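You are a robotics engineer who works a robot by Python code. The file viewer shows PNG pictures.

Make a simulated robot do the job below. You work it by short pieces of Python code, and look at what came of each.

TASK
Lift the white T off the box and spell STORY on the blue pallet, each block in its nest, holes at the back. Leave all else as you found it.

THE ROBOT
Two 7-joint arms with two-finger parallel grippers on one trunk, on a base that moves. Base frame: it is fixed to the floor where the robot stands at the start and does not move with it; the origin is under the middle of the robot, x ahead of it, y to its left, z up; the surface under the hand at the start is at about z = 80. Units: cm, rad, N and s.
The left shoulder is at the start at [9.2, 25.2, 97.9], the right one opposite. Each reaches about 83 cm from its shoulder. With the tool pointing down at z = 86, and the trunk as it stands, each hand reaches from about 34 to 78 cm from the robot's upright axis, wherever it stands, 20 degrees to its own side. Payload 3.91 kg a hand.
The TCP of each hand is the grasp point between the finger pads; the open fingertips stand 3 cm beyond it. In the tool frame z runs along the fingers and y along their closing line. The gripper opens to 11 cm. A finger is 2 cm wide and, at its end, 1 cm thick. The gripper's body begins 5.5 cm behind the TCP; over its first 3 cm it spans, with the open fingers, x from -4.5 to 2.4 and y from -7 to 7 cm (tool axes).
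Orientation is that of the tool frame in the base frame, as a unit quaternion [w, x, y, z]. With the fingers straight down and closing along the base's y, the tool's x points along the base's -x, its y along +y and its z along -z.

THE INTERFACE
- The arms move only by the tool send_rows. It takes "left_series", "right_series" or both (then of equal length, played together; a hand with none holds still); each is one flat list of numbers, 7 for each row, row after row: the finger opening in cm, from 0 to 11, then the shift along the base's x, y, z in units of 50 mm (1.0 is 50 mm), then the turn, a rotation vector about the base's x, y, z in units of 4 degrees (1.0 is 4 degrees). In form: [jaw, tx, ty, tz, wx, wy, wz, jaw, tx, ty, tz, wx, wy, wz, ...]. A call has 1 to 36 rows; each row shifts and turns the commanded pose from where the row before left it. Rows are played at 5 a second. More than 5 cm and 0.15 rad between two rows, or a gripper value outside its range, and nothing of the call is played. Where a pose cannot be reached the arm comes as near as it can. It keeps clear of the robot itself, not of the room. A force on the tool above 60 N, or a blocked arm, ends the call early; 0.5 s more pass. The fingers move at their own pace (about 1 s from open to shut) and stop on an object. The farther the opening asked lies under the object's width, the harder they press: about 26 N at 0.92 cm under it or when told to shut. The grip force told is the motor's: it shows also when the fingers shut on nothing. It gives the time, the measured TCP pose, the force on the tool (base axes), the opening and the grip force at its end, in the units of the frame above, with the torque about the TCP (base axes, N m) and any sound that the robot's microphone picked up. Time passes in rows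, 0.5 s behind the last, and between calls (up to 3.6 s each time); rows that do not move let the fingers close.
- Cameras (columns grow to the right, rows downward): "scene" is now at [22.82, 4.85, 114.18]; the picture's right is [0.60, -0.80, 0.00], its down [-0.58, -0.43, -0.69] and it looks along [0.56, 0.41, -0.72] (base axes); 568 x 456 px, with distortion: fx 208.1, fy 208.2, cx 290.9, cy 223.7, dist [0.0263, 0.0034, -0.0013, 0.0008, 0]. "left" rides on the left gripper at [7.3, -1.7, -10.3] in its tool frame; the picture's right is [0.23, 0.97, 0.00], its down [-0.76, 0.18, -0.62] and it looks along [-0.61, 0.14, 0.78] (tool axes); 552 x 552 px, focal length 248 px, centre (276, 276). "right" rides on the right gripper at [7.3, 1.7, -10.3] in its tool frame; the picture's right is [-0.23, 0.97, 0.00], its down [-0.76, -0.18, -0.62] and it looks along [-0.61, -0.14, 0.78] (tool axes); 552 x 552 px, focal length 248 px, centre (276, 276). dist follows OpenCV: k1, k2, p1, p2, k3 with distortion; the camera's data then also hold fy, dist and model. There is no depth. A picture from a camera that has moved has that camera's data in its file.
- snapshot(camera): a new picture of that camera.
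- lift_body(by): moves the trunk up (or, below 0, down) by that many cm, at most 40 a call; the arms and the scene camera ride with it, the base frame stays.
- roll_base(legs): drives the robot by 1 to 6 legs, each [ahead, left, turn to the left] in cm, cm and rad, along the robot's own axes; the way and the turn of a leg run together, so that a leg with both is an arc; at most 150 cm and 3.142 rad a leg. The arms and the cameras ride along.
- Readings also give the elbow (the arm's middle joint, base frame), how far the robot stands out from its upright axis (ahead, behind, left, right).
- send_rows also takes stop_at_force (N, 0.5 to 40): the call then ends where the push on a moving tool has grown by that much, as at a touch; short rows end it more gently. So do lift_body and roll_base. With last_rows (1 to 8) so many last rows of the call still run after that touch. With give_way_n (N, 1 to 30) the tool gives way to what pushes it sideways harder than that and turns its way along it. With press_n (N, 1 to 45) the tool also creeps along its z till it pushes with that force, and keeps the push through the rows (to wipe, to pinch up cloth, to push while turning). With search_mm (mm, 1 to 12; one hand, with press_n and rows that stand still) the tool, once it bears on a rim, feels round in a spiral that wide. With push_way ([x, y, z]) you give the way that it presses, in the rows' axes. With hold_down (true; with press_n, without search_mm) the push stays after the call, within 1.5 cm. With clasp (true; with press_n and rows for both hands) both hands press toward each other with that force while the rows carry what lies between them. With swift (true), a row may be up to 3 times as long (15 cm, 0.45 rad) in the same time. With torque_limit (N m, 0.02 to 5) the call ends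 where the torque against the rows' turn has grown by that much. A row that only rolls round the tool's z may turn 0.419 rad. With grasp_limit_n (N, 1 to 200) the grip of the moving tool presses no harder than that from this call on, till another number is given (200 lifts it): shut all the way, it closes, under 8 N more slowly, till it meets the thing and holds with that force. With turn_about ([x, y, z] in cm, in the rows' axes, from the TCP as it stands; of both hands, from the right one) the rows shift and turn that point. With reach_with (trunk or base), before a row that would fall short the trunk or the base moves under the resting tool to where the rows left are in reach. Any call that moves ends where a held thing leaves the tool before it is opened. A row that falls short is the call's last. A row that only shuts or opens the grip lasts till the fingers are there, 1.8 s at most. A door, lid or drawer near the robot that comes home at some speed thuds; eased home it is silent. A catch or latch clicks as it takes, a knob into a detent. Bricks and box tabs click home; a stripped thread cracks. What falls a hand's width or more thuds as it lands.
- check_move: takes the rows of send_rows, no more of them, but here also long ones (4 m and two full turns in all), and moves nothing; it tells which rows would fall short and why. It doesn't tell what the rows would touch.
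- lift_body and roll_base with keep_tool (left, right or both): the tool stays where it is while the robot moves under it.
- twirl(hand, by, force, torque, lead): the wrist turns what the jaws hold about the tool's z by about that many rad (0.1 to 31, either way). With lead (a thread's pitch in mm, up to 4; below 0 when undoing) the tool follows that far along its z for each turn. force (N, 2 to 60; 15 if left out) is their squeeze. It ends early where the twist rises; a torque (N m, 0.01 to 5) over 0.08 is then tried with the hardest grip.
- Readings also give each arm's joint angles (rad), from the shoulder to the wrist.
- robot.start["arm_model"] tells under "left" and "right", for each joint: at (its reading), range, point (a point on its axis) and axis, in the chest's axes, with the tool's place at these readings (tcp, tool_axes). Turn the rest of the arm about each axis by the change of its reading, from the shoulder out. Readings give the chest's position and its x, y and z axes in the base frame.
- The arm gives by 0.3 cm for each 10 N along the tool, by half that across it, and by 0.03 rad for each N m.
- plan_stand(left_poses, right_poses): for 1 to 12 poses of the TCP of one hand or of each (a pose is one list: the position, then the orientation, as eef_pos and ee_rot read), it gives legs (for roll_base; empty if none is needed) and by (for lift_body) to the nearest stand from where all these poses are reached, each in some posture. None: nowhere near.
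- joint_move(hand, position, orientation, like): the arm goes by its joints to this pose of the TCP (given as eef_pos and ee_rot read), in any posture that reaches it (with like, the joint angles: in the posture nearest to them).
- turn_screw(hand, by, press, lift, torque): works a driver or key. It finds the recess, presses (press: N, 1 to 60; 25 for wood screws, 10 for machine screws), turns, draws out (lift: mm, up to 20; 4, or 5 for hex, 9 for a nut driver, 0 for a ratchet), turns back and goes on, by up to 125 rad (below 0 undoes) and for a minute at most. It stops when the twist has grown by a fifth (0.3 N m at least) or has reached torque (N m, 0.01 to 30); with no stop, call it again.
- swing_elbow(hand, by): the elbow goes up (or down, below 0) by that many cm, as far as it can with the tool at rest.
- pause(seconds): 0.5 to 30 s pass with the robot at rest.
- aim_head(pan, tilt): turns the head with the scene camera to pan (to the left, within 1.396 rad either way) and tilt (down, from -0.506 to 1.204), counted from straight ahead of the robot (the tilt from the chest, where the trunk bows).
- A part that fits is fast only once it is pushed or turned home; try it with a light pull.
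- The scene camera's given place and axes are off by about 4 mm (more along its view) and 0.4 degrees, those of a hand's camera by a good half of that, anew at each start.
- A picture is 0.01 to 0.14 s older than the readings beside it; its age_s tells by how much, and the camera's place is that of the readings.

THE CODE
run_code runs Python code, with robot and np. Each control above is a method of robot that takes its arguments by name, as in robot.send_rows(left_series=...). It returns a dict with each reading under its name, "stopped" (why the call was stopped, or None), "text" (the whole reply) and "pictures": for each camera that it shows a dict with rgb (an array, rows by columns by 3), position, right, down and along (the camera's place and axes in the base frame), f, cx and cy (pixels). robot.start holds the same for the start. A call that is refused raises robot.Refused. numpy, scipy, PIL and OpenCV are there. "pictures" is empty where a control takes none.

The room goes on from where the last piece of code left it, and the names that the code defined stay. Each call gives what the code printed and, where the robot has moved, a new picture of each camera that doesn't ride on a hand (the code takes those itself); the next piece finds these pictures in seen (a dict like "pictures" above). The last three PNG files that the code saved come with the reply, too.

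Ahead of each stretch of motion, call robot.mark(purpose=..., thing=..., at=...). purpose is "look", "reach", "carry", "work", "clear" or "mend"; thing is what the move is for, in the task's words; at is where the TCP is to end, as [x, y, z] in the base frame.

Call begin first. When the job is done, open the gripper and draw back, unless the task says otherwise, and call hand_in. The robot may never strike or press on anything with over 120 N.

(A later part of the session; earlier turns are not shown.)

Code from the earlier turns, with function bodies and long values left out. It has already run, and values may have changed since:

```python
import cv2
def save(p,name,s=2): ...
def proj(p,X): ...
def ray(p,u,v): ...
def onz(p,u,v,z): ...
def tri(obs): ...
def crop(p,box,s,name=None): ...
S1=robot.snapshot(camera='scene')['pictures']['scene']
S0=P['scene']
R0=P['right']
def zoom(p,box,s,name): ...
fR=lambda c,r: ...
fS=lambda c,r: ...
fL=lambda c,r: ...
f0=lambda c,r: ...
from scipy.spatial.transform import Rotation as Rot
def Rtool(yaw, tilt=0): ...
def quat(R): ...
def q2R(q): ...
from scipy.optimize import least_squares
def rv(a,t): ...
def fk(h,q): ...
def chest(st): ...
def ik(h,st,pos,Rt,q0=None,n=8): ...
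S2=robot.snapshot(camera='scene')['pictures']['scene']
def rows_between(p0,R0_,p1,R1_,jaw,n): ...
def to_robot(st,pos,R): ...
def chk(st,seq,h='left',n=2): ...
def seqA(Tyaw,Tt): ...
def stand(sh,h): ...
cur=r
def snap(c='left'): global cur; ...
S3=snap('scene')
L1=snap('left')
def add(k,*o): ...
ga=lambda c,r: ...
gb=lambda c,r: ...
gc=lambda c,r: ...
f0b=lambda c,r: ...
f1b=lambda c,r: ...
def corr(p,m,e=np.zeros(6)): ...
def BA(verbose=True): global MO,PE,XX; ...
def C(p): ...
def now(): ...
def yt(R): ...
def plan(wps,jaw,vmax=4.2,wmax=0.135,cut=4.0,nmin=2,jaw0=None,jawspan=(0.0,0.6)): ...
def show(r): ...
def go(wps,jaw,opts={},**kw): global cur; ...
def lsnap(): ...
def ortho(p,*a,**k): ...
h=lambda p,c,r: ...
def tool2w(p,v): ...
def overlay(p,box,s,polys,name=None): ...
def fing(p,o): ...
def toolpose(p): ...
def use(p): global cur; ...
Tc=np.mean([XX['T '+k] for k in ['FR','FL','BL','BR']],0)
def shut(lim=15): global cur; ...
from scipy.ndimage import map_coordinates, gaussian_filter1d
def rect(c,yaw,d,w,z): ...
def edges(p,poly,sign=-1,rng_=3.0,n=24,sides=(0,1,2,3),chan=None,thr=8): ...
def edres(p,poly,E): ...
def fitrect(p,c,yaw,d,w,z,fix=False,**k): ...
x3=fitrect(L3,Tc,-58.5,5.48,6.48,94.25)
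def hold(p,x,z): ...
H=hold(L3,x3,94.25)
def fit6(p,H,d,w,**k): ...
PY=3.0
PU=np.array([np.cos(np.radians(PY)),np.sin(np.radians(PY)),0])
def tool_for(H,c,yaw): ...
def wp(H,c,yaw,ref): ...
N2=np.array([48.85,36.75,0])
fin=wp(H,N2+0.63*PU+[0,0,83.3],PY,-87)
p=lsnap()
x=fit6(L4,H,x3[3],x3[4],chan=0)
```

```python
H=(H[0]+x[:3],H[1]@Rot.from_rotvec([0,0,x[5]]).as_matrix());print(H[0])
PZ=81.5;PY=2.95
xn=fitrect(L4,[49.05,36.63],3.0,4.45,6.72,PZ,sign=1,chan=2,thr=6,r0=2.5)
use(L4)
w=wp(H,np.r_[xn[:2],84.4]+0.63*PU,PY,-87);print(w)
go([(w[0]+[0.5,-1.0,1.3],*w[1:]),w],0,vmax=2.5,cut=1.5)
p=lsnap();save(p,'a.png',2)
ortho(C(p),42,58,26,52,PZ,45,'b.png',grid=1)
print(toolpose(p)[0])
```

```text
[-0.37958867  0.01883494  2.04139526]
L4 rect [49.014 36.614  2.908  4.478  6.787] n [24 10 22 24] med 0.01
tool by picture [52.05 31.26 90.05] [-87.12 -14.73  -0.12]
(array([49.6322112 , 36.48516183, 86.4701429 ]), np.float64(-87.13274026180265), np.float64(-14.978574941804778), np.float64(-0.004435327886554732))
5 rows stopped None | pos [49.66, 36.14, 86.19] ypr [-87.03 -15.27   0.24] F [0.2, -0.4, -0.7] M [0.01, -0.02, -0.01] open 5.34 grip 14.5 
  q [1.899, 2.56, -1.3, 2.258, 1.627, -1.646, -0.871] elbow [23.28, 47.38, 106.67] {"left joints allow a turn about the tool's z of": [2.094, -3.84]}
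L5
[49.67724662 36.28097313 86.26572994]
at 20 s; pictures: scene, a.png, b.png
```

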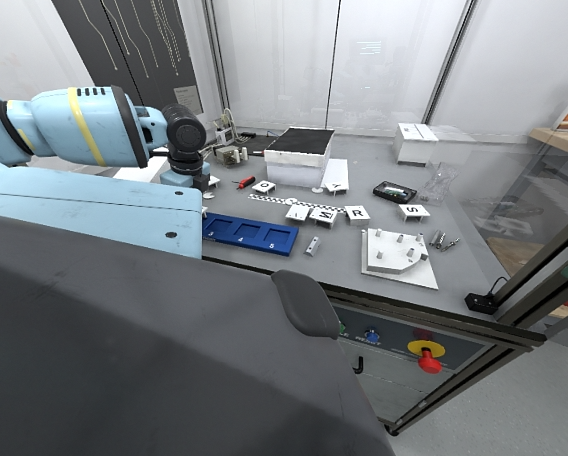

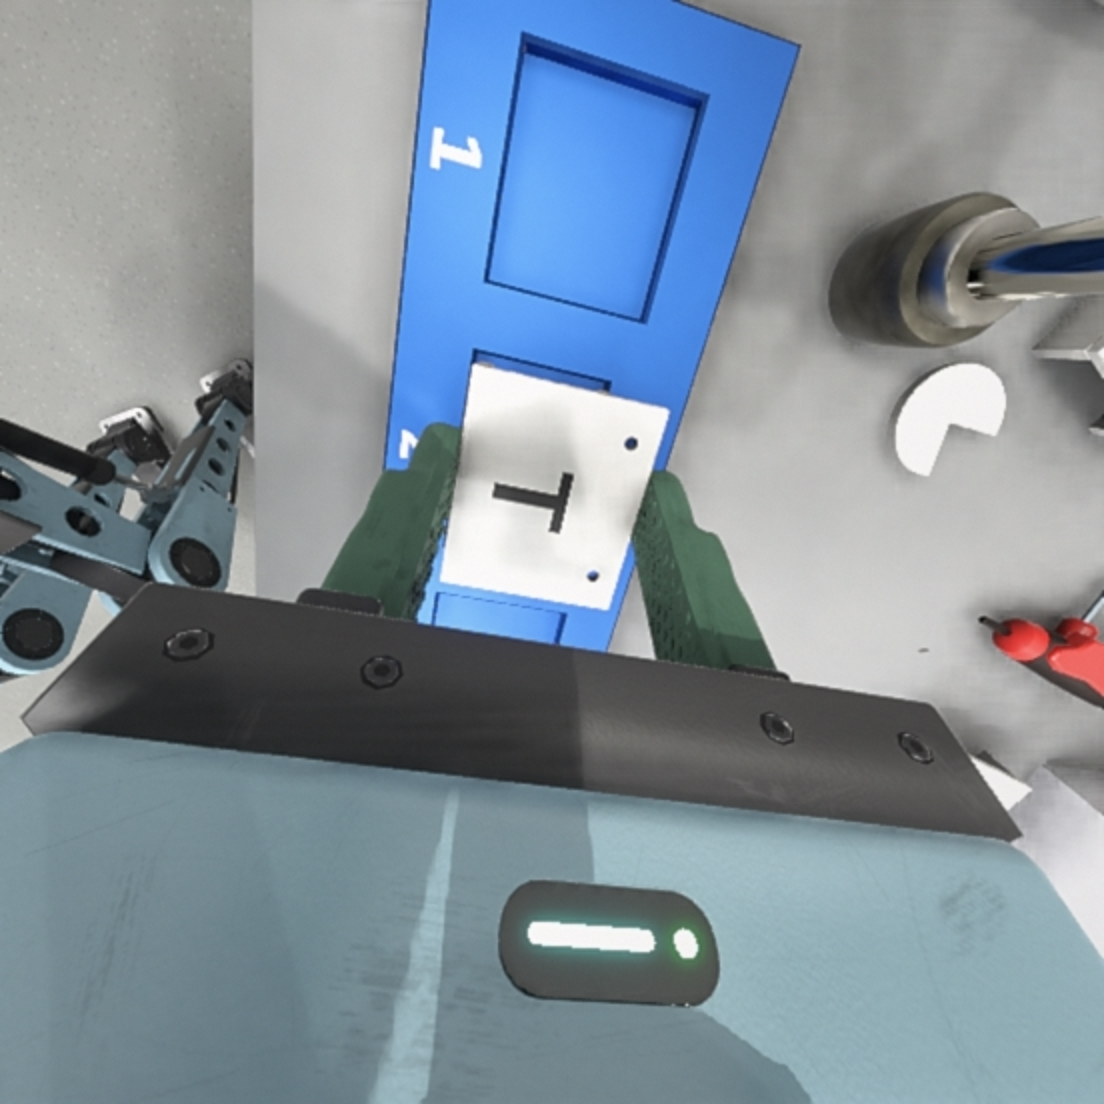

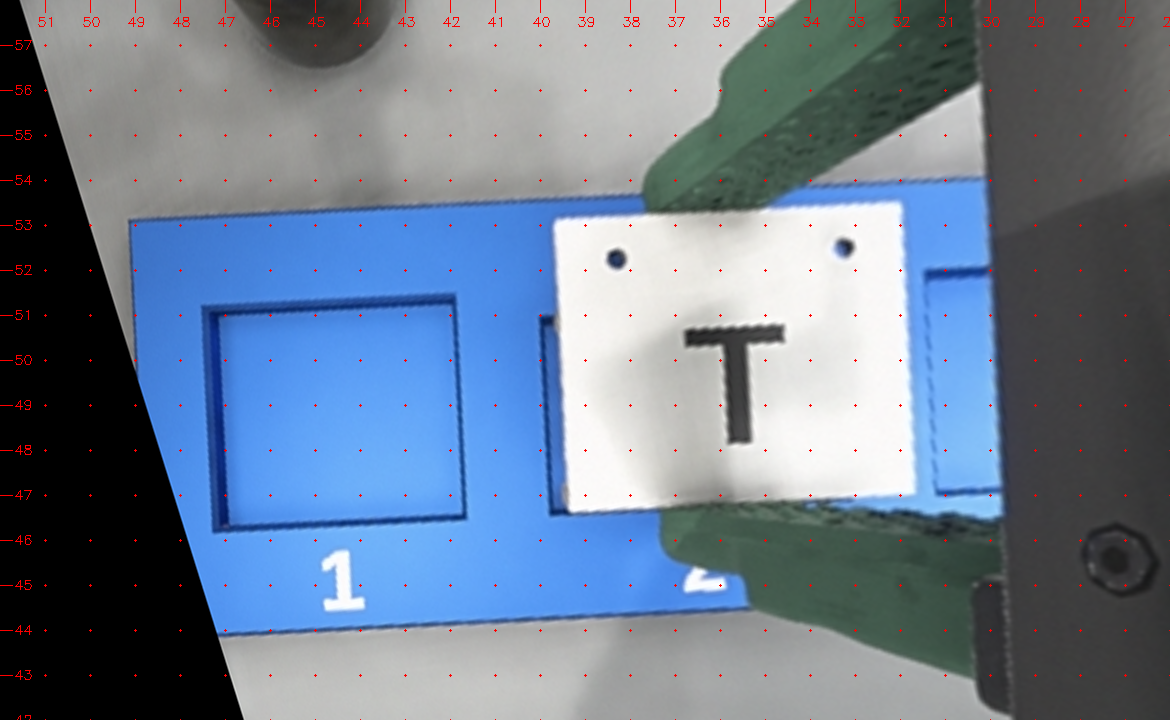

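```python
# pallet model: origin at nest 3 centre
G=np.array([7.96,5.09,5.69,-0.3,4.47,6.78,-0.1,9.3,40.8])
def pal_polys(pose,G):
    loc=[rect([0,(3-i)*G[0]],0,G[1],G[2],0) if i!=2 else rect([G[3],G[0]],0,G[4],G[5],0) for i in range(1,6)]+[rect([G[6],0],0,G[7],G[8],0)]
    R=Rot.from_euler('ZYX',[pose[3],pose[4],pose[5]],degrees=True).as_matrix()
    return [l@R.T+pose[:3] for l in loc]
def pal_edges(p,pose,rg,skip=()):
    rgb=p['rgb'].astype(float);blue=((rgb[...,2]>rgb[...,0]*1.35+5)&(rgb[...,2]>rgb[...,1]*1.2)).astype(np.uint8)
    ok=cv2.erode(blue,np.ones((7,7),np.uint8),borderValue=0);out={}
    for i,P_ in enumerate(pal_polys(pose,G)[:5]):
        if i+1 in skip or ((P_-p['position'])@p['along']).min()<1: continue
        E=edges(p,P_,sign=1,chan=2,thr=5,rng_=rg)
        if len(E):
            m=(E[:,1:]>0).all(1)&(E[:,1:]<551).all(1);E=E[m];E=E[ok[E[:,2].astype(int),E[:,1].astype(int)]>0]
            if len(E)>3: out[i]=E
    return out
PAL=np.array([49.68,28.65,81.5,2.95,0,0])
def fitpal(p,skip=(),sd=(.3,.3,.12,.5,.15,.15)):
    x=PAL.copy()
    for rg in (5,2.5,2):
        ED=pal_edges(p,x,rg,skip)
        def f(x):
            PP=pal_polys(x,G);return np.concatenate([edres(p,PP[i],E) for i,E in ED.items()])
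        def ff(x):
            r=f(x);return np.r_[np.sign(r)*np.sqrt(np.log1p((r/.3)**2))*.3/.6 if rg<5 else r/1.5,(x-PAL)/sd]
        x=least_squares(ff,x).x
    print(p['name'],'pallet',x.round(3),{i+1:len(E) for i,E in ED.items()},'med',np.median(abs(f(x))).round(2));return x
for q in (R0,L1,L4,L5):
    xp=fitpal(q);print('   n2',pal_polys(xp,G)[1].mean(0).round(3))
fitrect(L5,[48.85,44.6],3.0,5.09,5.69,PZ,sign=1,chan=2,thr=6,r0=2.5)
t,R=toolpose(L5);Bc=t+R@H[0];BR=R@H[1]
foot=Bc+BR@[-0.63,0,-2.38];print('foot',foot.round(3),Rot.from_matrix(BR).as_euler('ZYX',degrees=True).round(2))
footpoly=Bc+rect([-0.63,0],0,4.2,6.48,-2.38)@BR.T
overlay(L5,(215,130,345,230),10,[footpoly]+pal_polys(xp,G)[:2],'a.png')
```

```text
R0 pallet [49.747 28.626 81.41   2.835  0.065 -0.124] {2: 17, 3: 96, 4: 96, 5: 96} med 0.1
   n2 [49.054 36.562 81.393]
L1 pallet [49.722 28.652 81.511  2.941  0.    -0.042] {3: 8, 4: 78, 5: 96} med 0.1
   n2 [49.014 36.586 81.505]
L4 pallet [49.721 28.681 81.542  2.928 -0.007 -0.06 ] {1: 46, 2: 77, 4: 18} med 0.1
   n2 [49.014 36.615 81.534]
L5 pallet [49.637 28.611 81.609  2.859  0.014  0.064] {1: 96, 2: 24, 3: 35} med 0.19
   n2 [48.94  36.546 81.618]
L5 rect [48.823 44.57   2.897  5.062  5.684] n [24 24 24 24] med 0.0
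foot [49.07  36.44  81.815] [ 2.95 -0.17  0.37]
at 20 s; pictures: a.png
```

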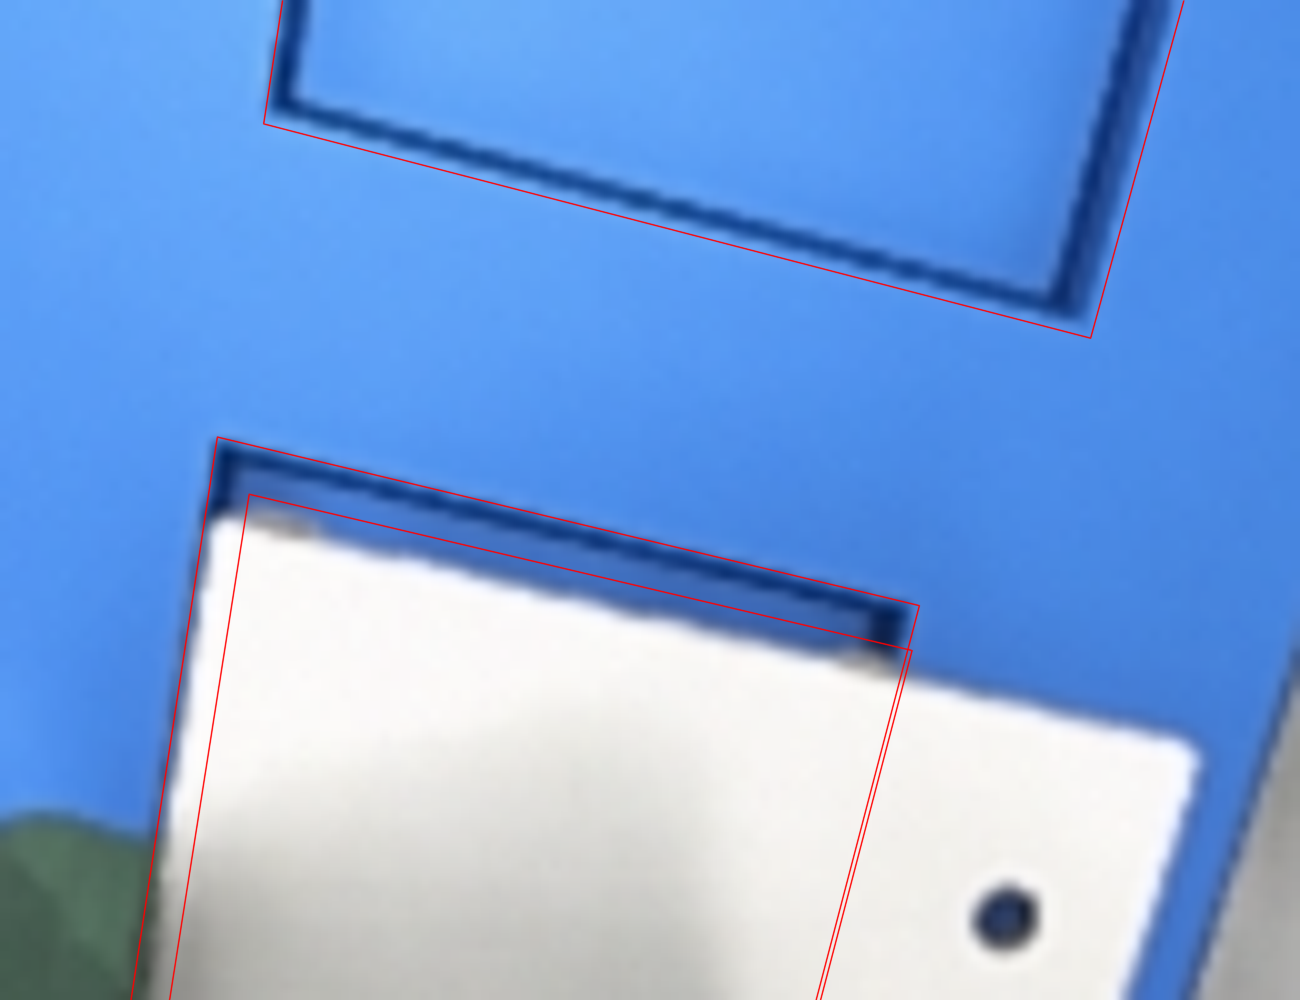

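```python
PY=2.9
use(L5)
c=np.array([48.94,36.55,0])+0.63*PU
w1=wp(H,c+[0,0,84.15],PY,-87)
def settle(w1,down,jaw=0,f=4):
    global cur
    rows=plan([w1],jaw,nmin=1)
    n=int(np.ceil(down/0.25));rows+=[jaw,0,0,-down/n/5,0,0,0]*n
    t=robot.check_move(left_series=rows)['text']
    if 'every row' not in t: print('NOT RUN',t);return
    cur=robot.send_rows(left_series=rows,stop_at_force=f);show(cur)
settle(w1,1.15)
p=lsnap();save(p,'a.png',2)
def status(p,H,i,off,span,w,ht,skip=()):
    xp=fitpal(p,skip);t,R=toolpose(p);Bc=t+R@H[0];BR=R@H[1];foot=Bc+BR@[-off,0,-ht];n=pal_polys(xp,G)[i-1].mean(0)
    print('nest',n.round(3),'foot-nest',(foot-n).round(3),'block ypr',Rot.from_matrix(BR).as_euler('ZYX',degrees=True).round(2))
    return xp,n,Bc+rect([-off,0],0,span,w,-ht)@BR.T
xp,n,fp=status(p,H,2,.63,4.2,6.48,2.38)
fit6(p,H,x3[3],x3[4],chan=0)
zoom(p,(200,140,360,330),6,'b.png')
```

```text
tool by picture [49.68 36.28 86.27] [-87.08 -15.35   0.17]
stopped stopped in row 5 (left hand): the force on the tool changed by as much as was asked; the commanded pose now lies on the row's line, as far along as the tool got | pos [49.57, 36.58, 85.75] ypr [-87.22 -14.95   0.04] F [0.3, 0.1, 0.8] M [-0.02, 0.0, 0.03] open 5.34 grip 15.2 
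  q [1.95, 2.559, -1.325, 2.257, 1.602, -1.674, -0.881] elbow [23.35, 47.81, 105.41] {"left joints allow a turn about the tool's z of": [2.094, -3.84], 'stopped in row 5 (left hand)': "the force on the tool changed by as much as was asked; the commanded pose now lies on the row's line, as far along as the tool got"}
L6
L6 pallet [49.846 28.876 81.474  2.955  0.006  0.049] {1: 96, 3: 6} med 0.1
nest [49.136 36.81  81.481] foot-nest [-0.056  0.07  -0.069] block ypr [ 2.99 -0.13 -0.16]
6dof shift [ 0.009  0.004 -0.017] rot deg [ 0.03 -0.07  0.  ] [24 24 24 24]
at 21 s; pictures: scene, a.png, b.png
```

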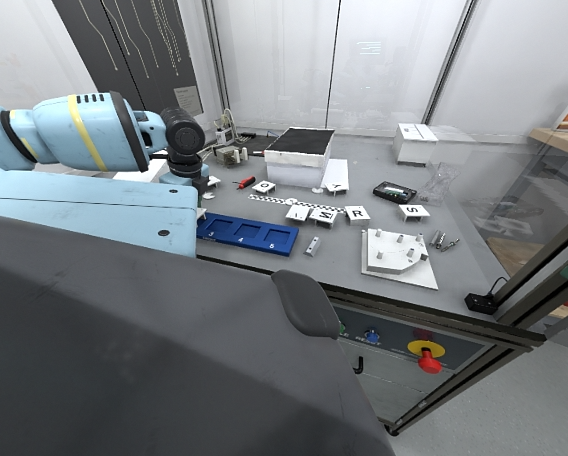

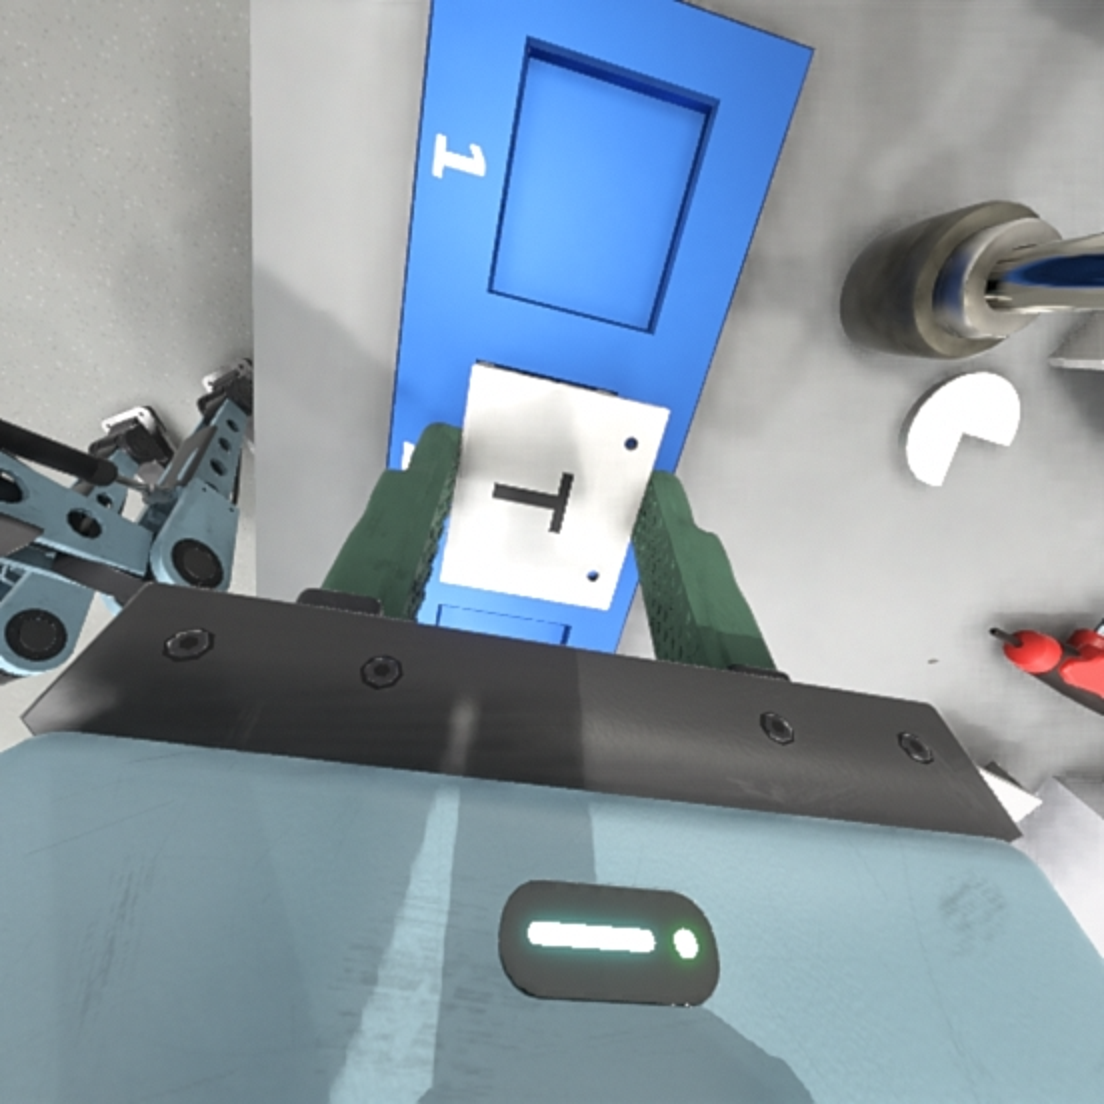

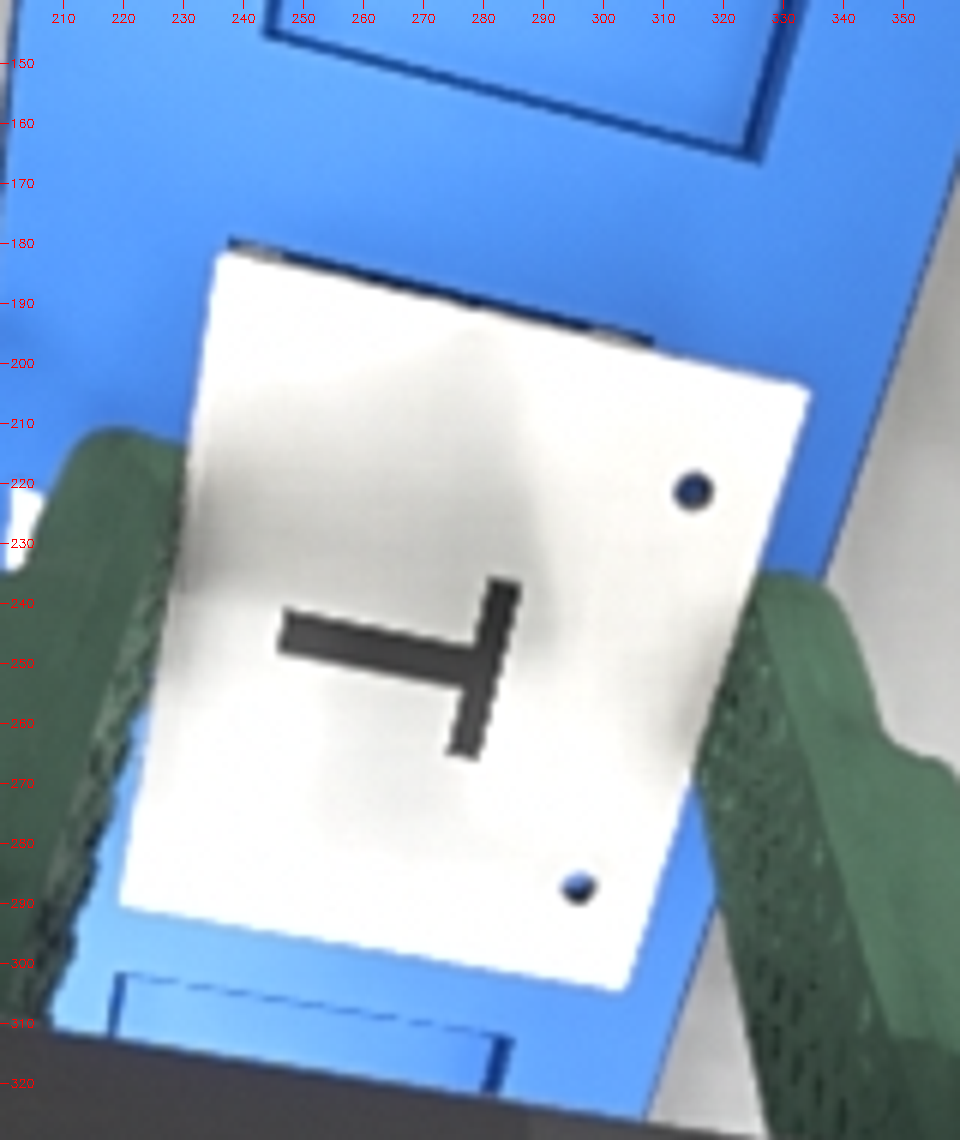

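```python
print('spot2',onz(C(L5),924/2,650/2,80.15).round(2),onz(C(L6),933/2,661/2,80.15).round(2))
def nudge(dx,dy,down,f=4,up=0.02):
    global cur
    n=int(np.ceil(down/0.2));rows=[0,dx/5,dy/5,up/5,0,0,0]+[0,0,0,-down/n/5,0,0,0]*n
    cur=robot.send_rows(left_series=rows,stop_at_force=f);show(cur)
nudge(0.055,-0.09,0.9)
p=lsnap()
xp,n,fp=status(p,H,2,.63,4.2,6.48,2.38)
fit6(p,H,x3[3],x3[4],chan=0)
zoom(p,(200,140,360,330),6,'b.png')
```

```text
spot2 [68.81 32.74 80.15] [69.15 32.91 80.15]
stopped stopped in row 4 (left hand): the force on the tool changed by as much as was asked; the commanded pose now lies on the row's line, as far along as the tool got | pos [49.57, 36.57, 85.72] ypr [-87.05 -14.79   0.06] F [1.7, -1.0, 1.1] M [-0.07, -0.05, 0.04] open 5.34 grip 15.1 
  q [1.95, 2.56, -1.325, 2.257, 1.604, -1.67, -0.881] elbow [23.42, 47.65, 105.67] {"left joints allow a turn about the tool's z of": [2.094, -3.84], 'stopped in row 4 (left hand)': "the force on the tool changed by as much as was asked; the commanded pose now lies on the row's line, as far along as the tool got"}
L7
L7 pallet [49.691 28.797 81.519  3.041  0.023  0.042] {1: 96, 3: 11} med 0.08
nest [48.969 36.73  81.525] foot-nest [-0.055  0.046 -0.109] block ypr [ 3.1  -0.08 -0.21]
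6dof shift [ 0.01   0.006 -0.021] rot deg [0.39 0.01 0.02] [24 24 24 24]
at 23 s; pictures: scene, b.png
```

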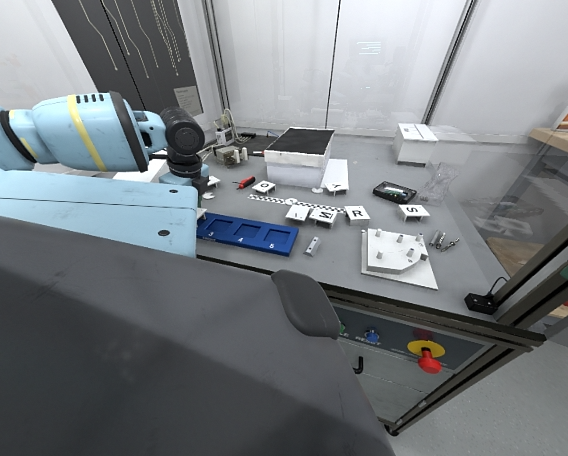

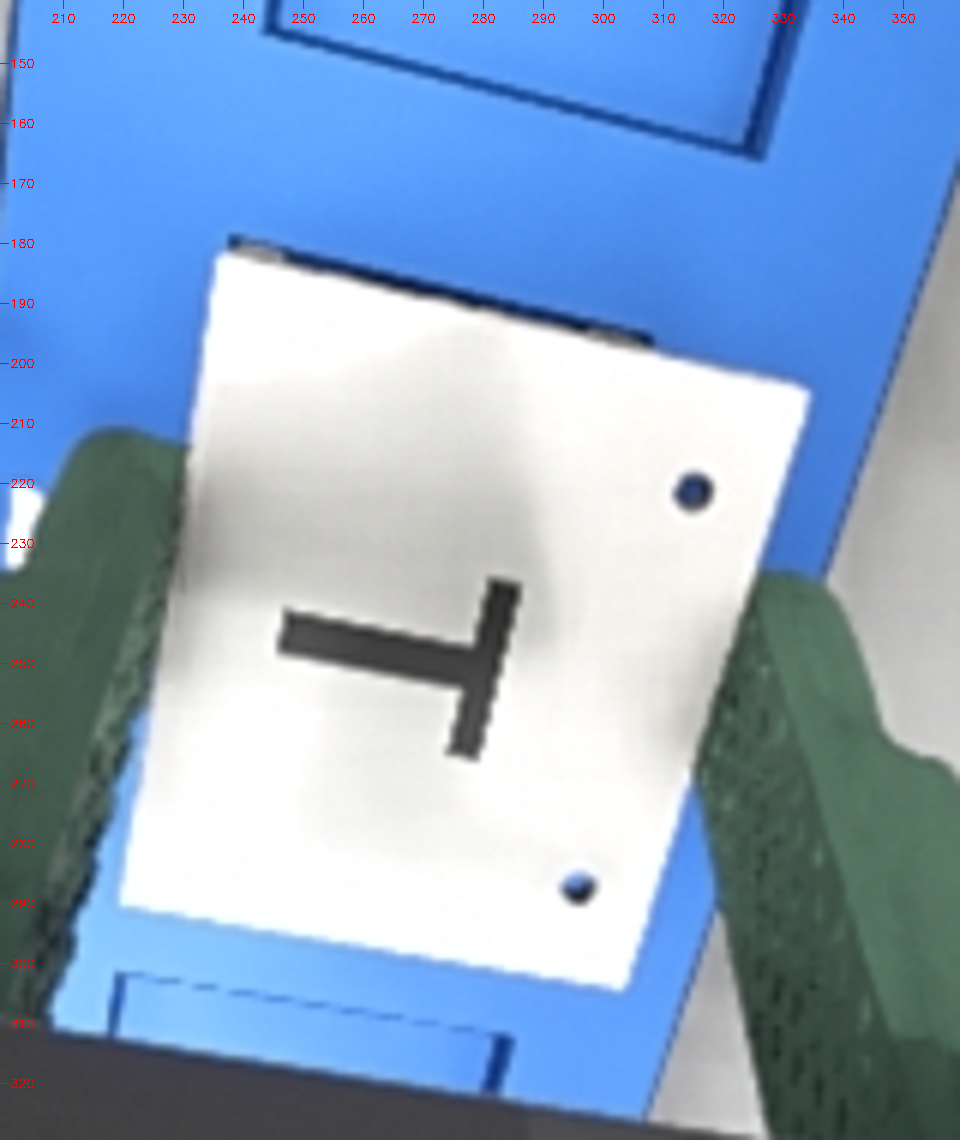

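```python
r=robot.pause(seconds=1.5);show(r);cur=r
# refine pallet geometry with all close views
views=[(R0,()),(L1,()),(L4,()),(L5,())]
EDs=[];X0=[]
for q,sk in views:
    xp=fitpal(q,sk);X0.append(xp);EDs.append(pal_edges(q,xp,2.5,sk))
def f(x):
    Gx=np.r_[x[:6],G[6:]];out=[]
    for j,(q,sk) in enumerate(views):
        ps=x[6+6*j:12+6*j];PP=pal_polys(ps,Gx);out+=[edres(q,PP[i],E)/.6 for i,E in EDs[j].items()]+[(ps-PAL)/[.3,.3,.1,.5,.12,.12]]
    return np.concatenate(out)
s=least_squares(f,np.r_[G[:6],np.ravel(X0)],loss='soft_l1',f_scale=.7);print(s.x[:6].round(3));print(s.x[6:].reshape(-1,6).round(3))
zoom(L7,(228,168,318,208),16,'a.png')
zoom(L5,(228,160,318,208),16,'b.png')
zoom(L7,(235,10,375,175),7,'c.png')
```

```text
stopped None | pos [49.57, 36.58, 85.72] ypr [-87.05 -14.79   0.06] F [1.6, -2.3, 1.1] M [-0.04, -0.02, 0.03] open 5.34 grip 15.4 
  q [1.95, 2.56, -1.325, 2.257, 1.604, -1.67, -0.881] elbow [23.42, 47.65, 105.67] {'left_mean force': [1.34, -2.18, 0.95], 'right_mean force': [-0.28, 0.05, 0.23]}
R0 pallet [49.747 28.626 81.41   2.835  0.065 -0.124] {2: 17, 3: 96, 4: 96, 5: 96} med 0.1
L1 pallet [49.722 28.652 81.511  2.941  0.    -0.042] {3: 8, 4: 78, 5: 96} med 0.1
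L4 pallet [49.721 28.681 81.542  2.928 -0.007 -0.06 ] {1: 46, 2: 77, 4: 18} med 0.1
L5 pallet [49.637 28.611 81.609  2.859  0.014  0.064] {1: 96, 2: 24, 3: 35} med 0.19
[ 8.     5.058  5.655 -0.296  4.452  6.729]
[[49.724 28.674 81.464  2.718  0.029 -0.532]
 [49.73  28.711 81.489  2.889  0.001 -0.088]
 [49.725 28.642 81.617  2.924  0.012  0.004]
 [49.62  28.581 81.527  2.866  0.007  0.077]]
at 24 s; pictures: scene, a.png, b.png, c.png
```

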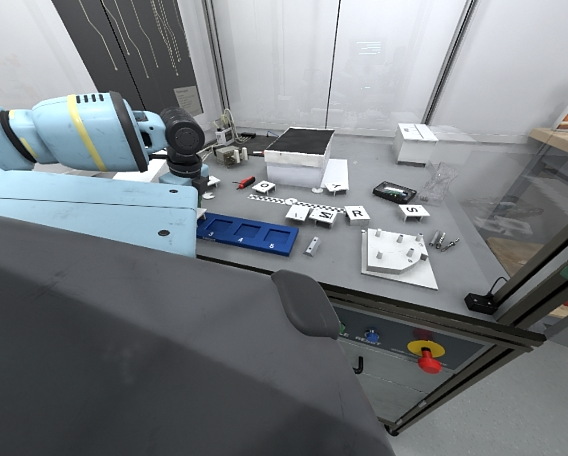

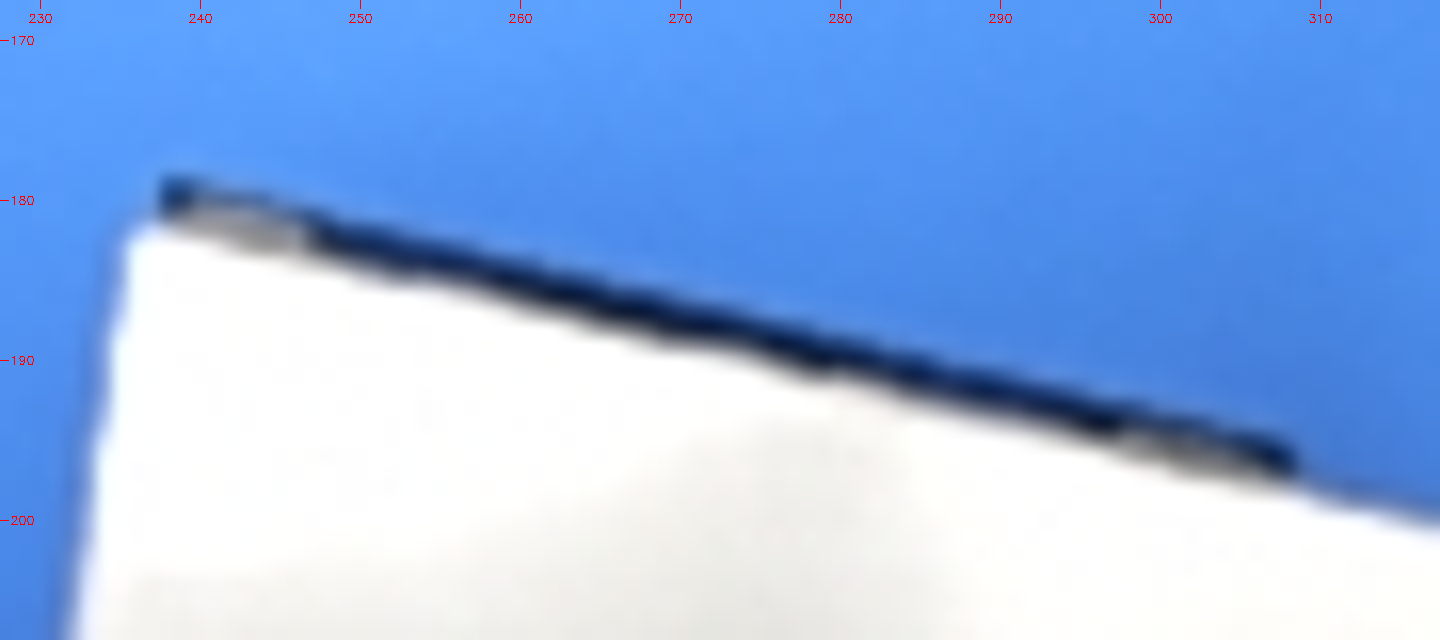

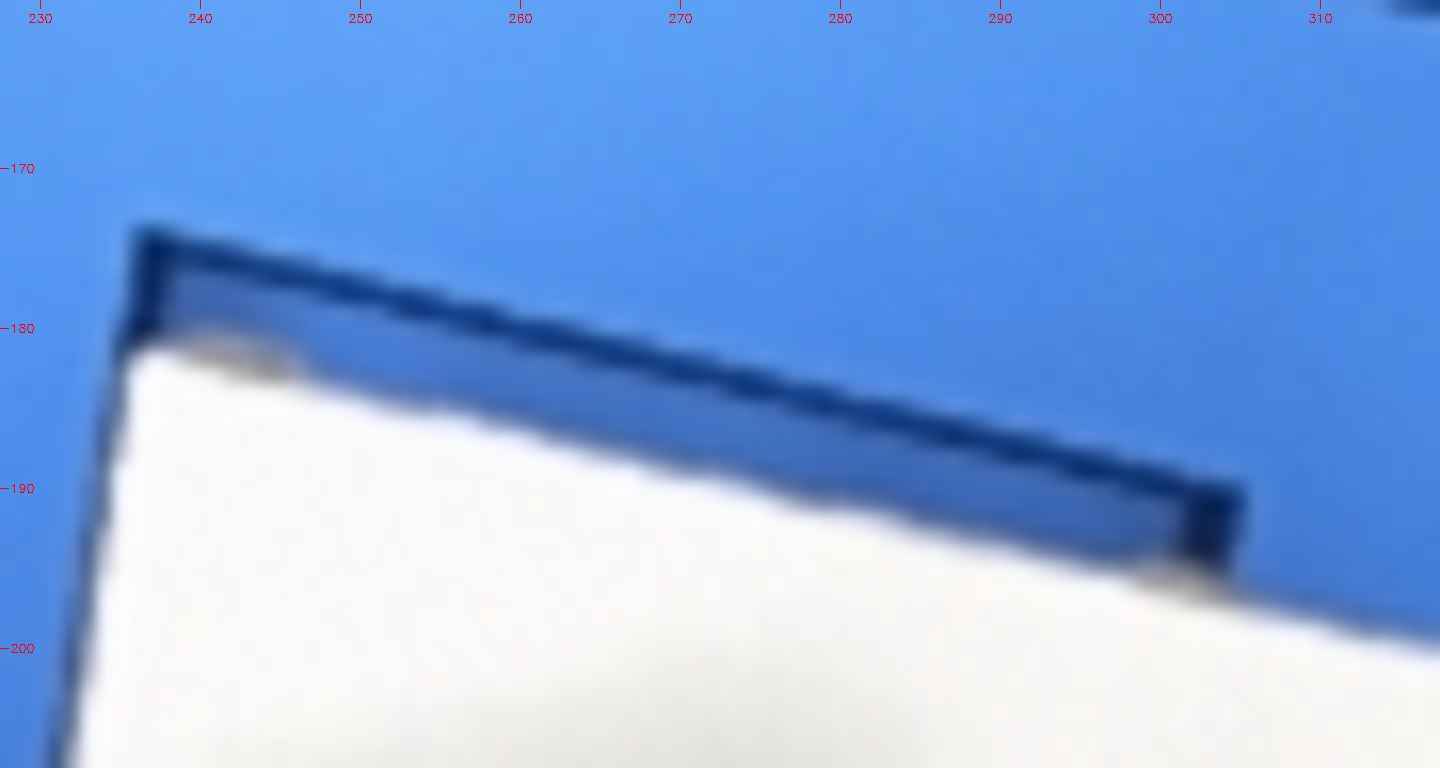

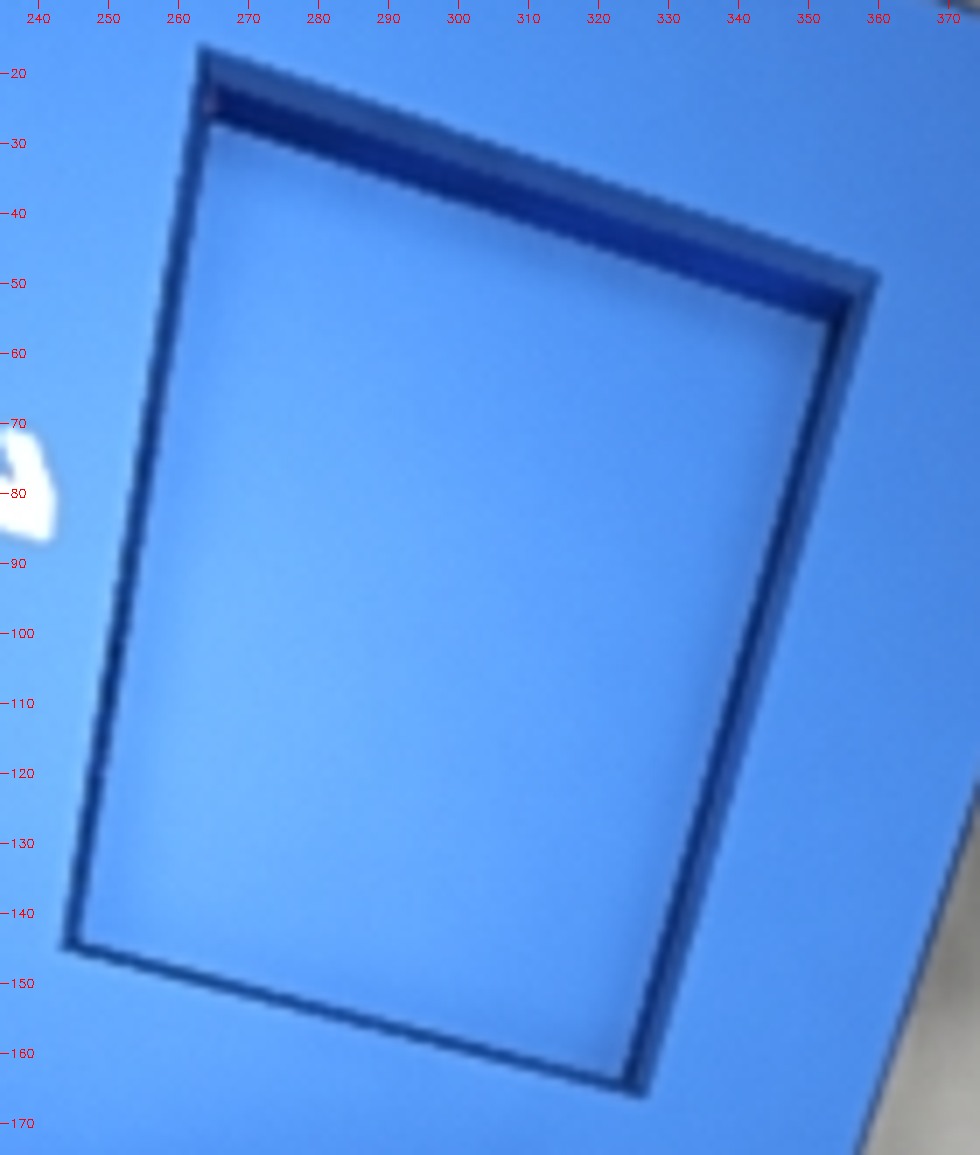

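```python
G[:6]=[8.0,5.058,5.655,-0.3,4.455,6.74]
rows=[0,0.05/5,-0.07/5,0,0,0,0]+[0,0.03/5,-0.05/5,0,0,0,0]+[0]*14
cur=robot.send_rows(left_series=rows,press_n=5,push_way=[0,0,-1]);show(cur)
p=lsnap()
xp,n,fp=status(p,H,2,.63,4.2,6.48,2.38)
fit6(p,H,x3[3],x3[4],chan=0)
zoom(p,(200,140,360,330),6,'b.png')
```

```text
stopped None | pos [49.55, 36.36, 85.89] ypr [-87.14 -15.05  -0.03] F [1.4, -1.8, 4.5] M [0.11, 0.1, 0.03] open 5.34 grip 15.4 
  q [1.946, 2.557, -1.326, 2.258, 1.6, -1.672, -0.878] elbow [23.61, 47.75, 105.87] {'left_mean force': [0.92, -1.23, 4.43], 'right_mean force': [0.38, -0.64, -0.04], "left joints allow a turn about the tool's z of": [2.094, -3.84]}
L8
L8 pallet [49.689 28.737 81.524  2.945  0.005  0.101] {1: 96, 3: 27} med 0.1
nest [48.978 36.711 81.538] foot-nest [-0.051  0.101 -0.248] block ypr [3.01 0.03 0.25]
6dof shift [ 0.009  0.005 -0.019] rot deg [ 0.42 -0.02 -0.  ] [24 24 24 24]
at 25 s; pictures: scene, b.png
```

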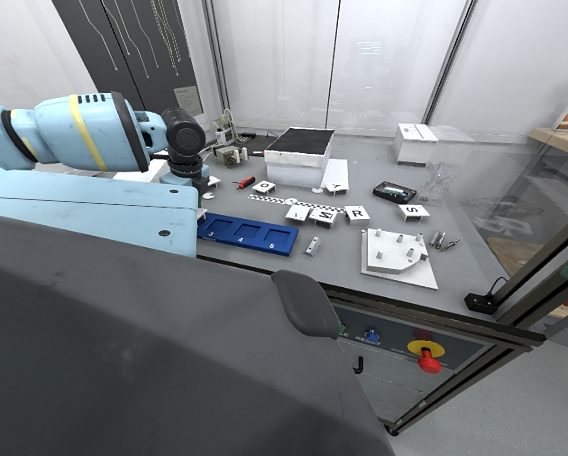

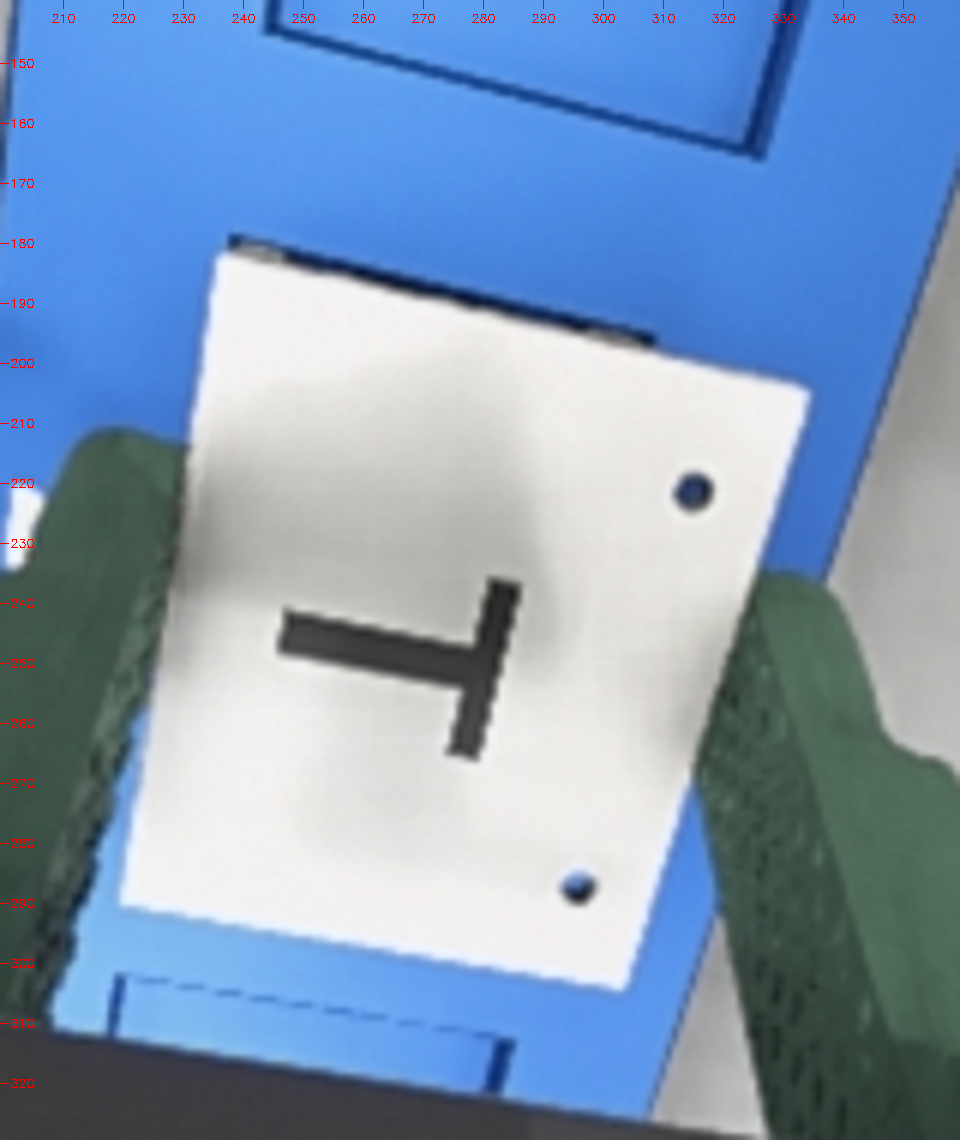

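```python
rows=[0,0.04/5,-0.06/5,0,0,0,0]*4+[0]*21
cur=robot.send_rows(left_series=rows,press_n=4,push_way=[0,0,-1]);show(cur)
p=lsnap()
xp,n,fp=status(p,H,2,.63,4.2,6.48,2.38)
fit6(p,H,x3[3],x3[4],chan=0)
zoom(p,(200,140,360,330),6,'b.png')
```

```text
stopped None | pos [49.69, 36.22, 85.16] ypr [-87.23 -14.87  -0.05] F [-0.2, 0.9, 4.9] M [-0.09, -0.07, -0.02] open 5.34 grip 15.2 
  q [1.946, 2.548, -1.344, 2.26, 1.592, -1.656, -0.867] elbow [23.68, 47.48, 105.64] {'left_mean force': [-1.3, 0.46, 0.53], 'right_mean force': [-0.2, 0.19, -0.11], "left joints allow a turn about the tool's z of": [2.094, -3.84]}
L9
L9 pallet [49.668 28.778 81.5    2.957  0.003  0.071] {1: 96, 2: 24, 3: 28} med 0.1
nest [48.955 36.752 81.509] foot-nest [ 0.103 -0.13  -0.816] block ypr [ 2.99  0.01 -0.07]
6dof shift [ 0.001 -0.002 -0.026] rot deg [ 0.74 -0.11  0.08] [24 24 24 24]
at 27 s; pictures: scene, b.png
```

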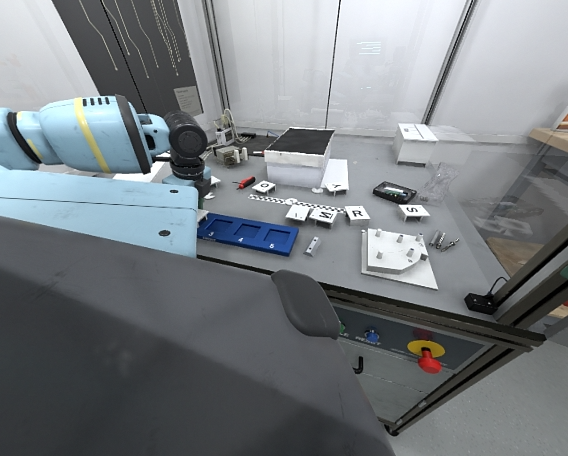

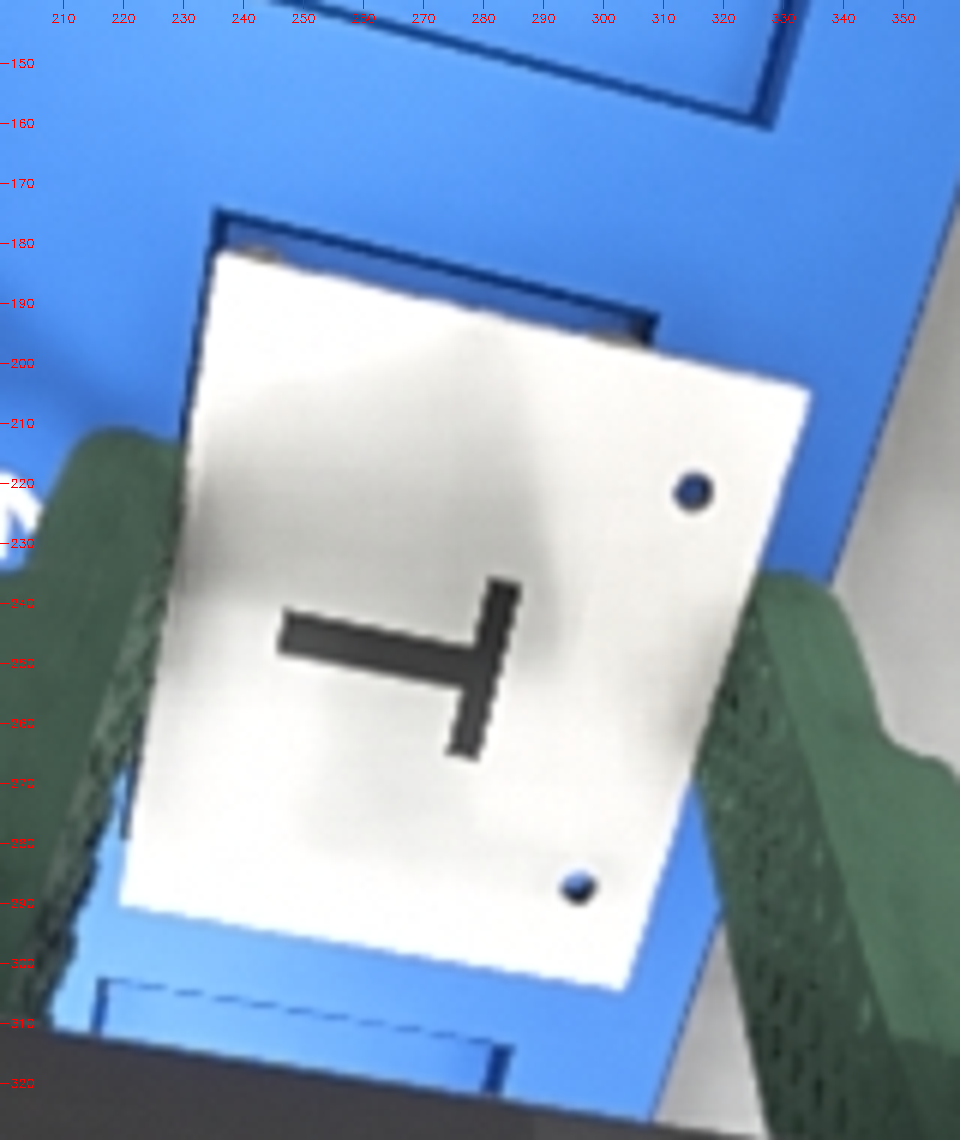

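```python
# nest depth from the wall of nest 1
top=onz(C(L7),235+540/7,10+157/7,81.5)
for z in (80.9,80.8,80.7): print(z,(onz(C(L7),235+530/7,10+226/7,z)-top).round(2))
for q in (S1,S2,S3): xs=fitrect(q,[73.0,-19.6],-71,6.5,5.35,82.38,r0=2.5,chan=0)
for q in (L1,R0): xr=fitrect(q,[66.05,-5.0],22,6.5,5.35,82.38,r0=2.5,chan=0)
xo=fitrect(L1,[72.4,26.2],165,6.5,5.35,82.38,r0=2.5,chan=0)
print('Y',[onz(C(L1),*ga(c_,r_)[1:],82.38).round(2) for c_,r_ in [(146,262),(283,299),(76,389)]])
print('walls O',[(rv([0,0,1],-np.radians(xo[2]))@(onz(C(L1),*gc(c_,r_)[1:],80.1)-np.r_[xo[:2],0])).round(2) for c_,r_ in [(280,615),(281,634),(308,830),(309,847)]])
ortho(C(S3),55,90,-30,12,82.38,28,'a.png',grid=2)
```

```text
80.9 [ 0.09 -0.15 -0.6 ]
80.8 [ 0.1  -0.11 -0.7 ]
80.7 [ 0.11 -0.07 -0.8 ]
S1 rect [ 72.286 -20.021 -72.15    6.479   5.592] n [24 24 24 24] med 0.09
S2 rect [ 72.393 -20.142 -72.163   6.448   5.727] n [24 24 24 24] med 0.12
S3 rect [ 72.244 -20.003 -72.422   6.45    5.645] n [24 24 24 24] med 0.09
L1 rect [66.169 -4.993 22.222  6.568  5.48 ] n [24 24 22 24] med 0.1
R0 rect [66.195 -4.97  21.82   6.508  5.514] n [24 24 24 24] med 0.1
L1 rect [ 72.471  26.21  166.142   6.592   5.43 ] n [24 24 24 24] med 0.05
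Y [array([76.09,  4.44, 82.38]), array([80.58,  7.2 , 82.38]), array([79.61, -1.02, 82.38])]
walls O [array([ 1.41,  2.54, 80.1 ]), array([ 1.07,  2.56, 80.1 ]), array([-2.8 ,  2.55, 80.1 ]), array([-3.15,  2.57, 80.1 ])]
at 27 s; pictures: a.png
```

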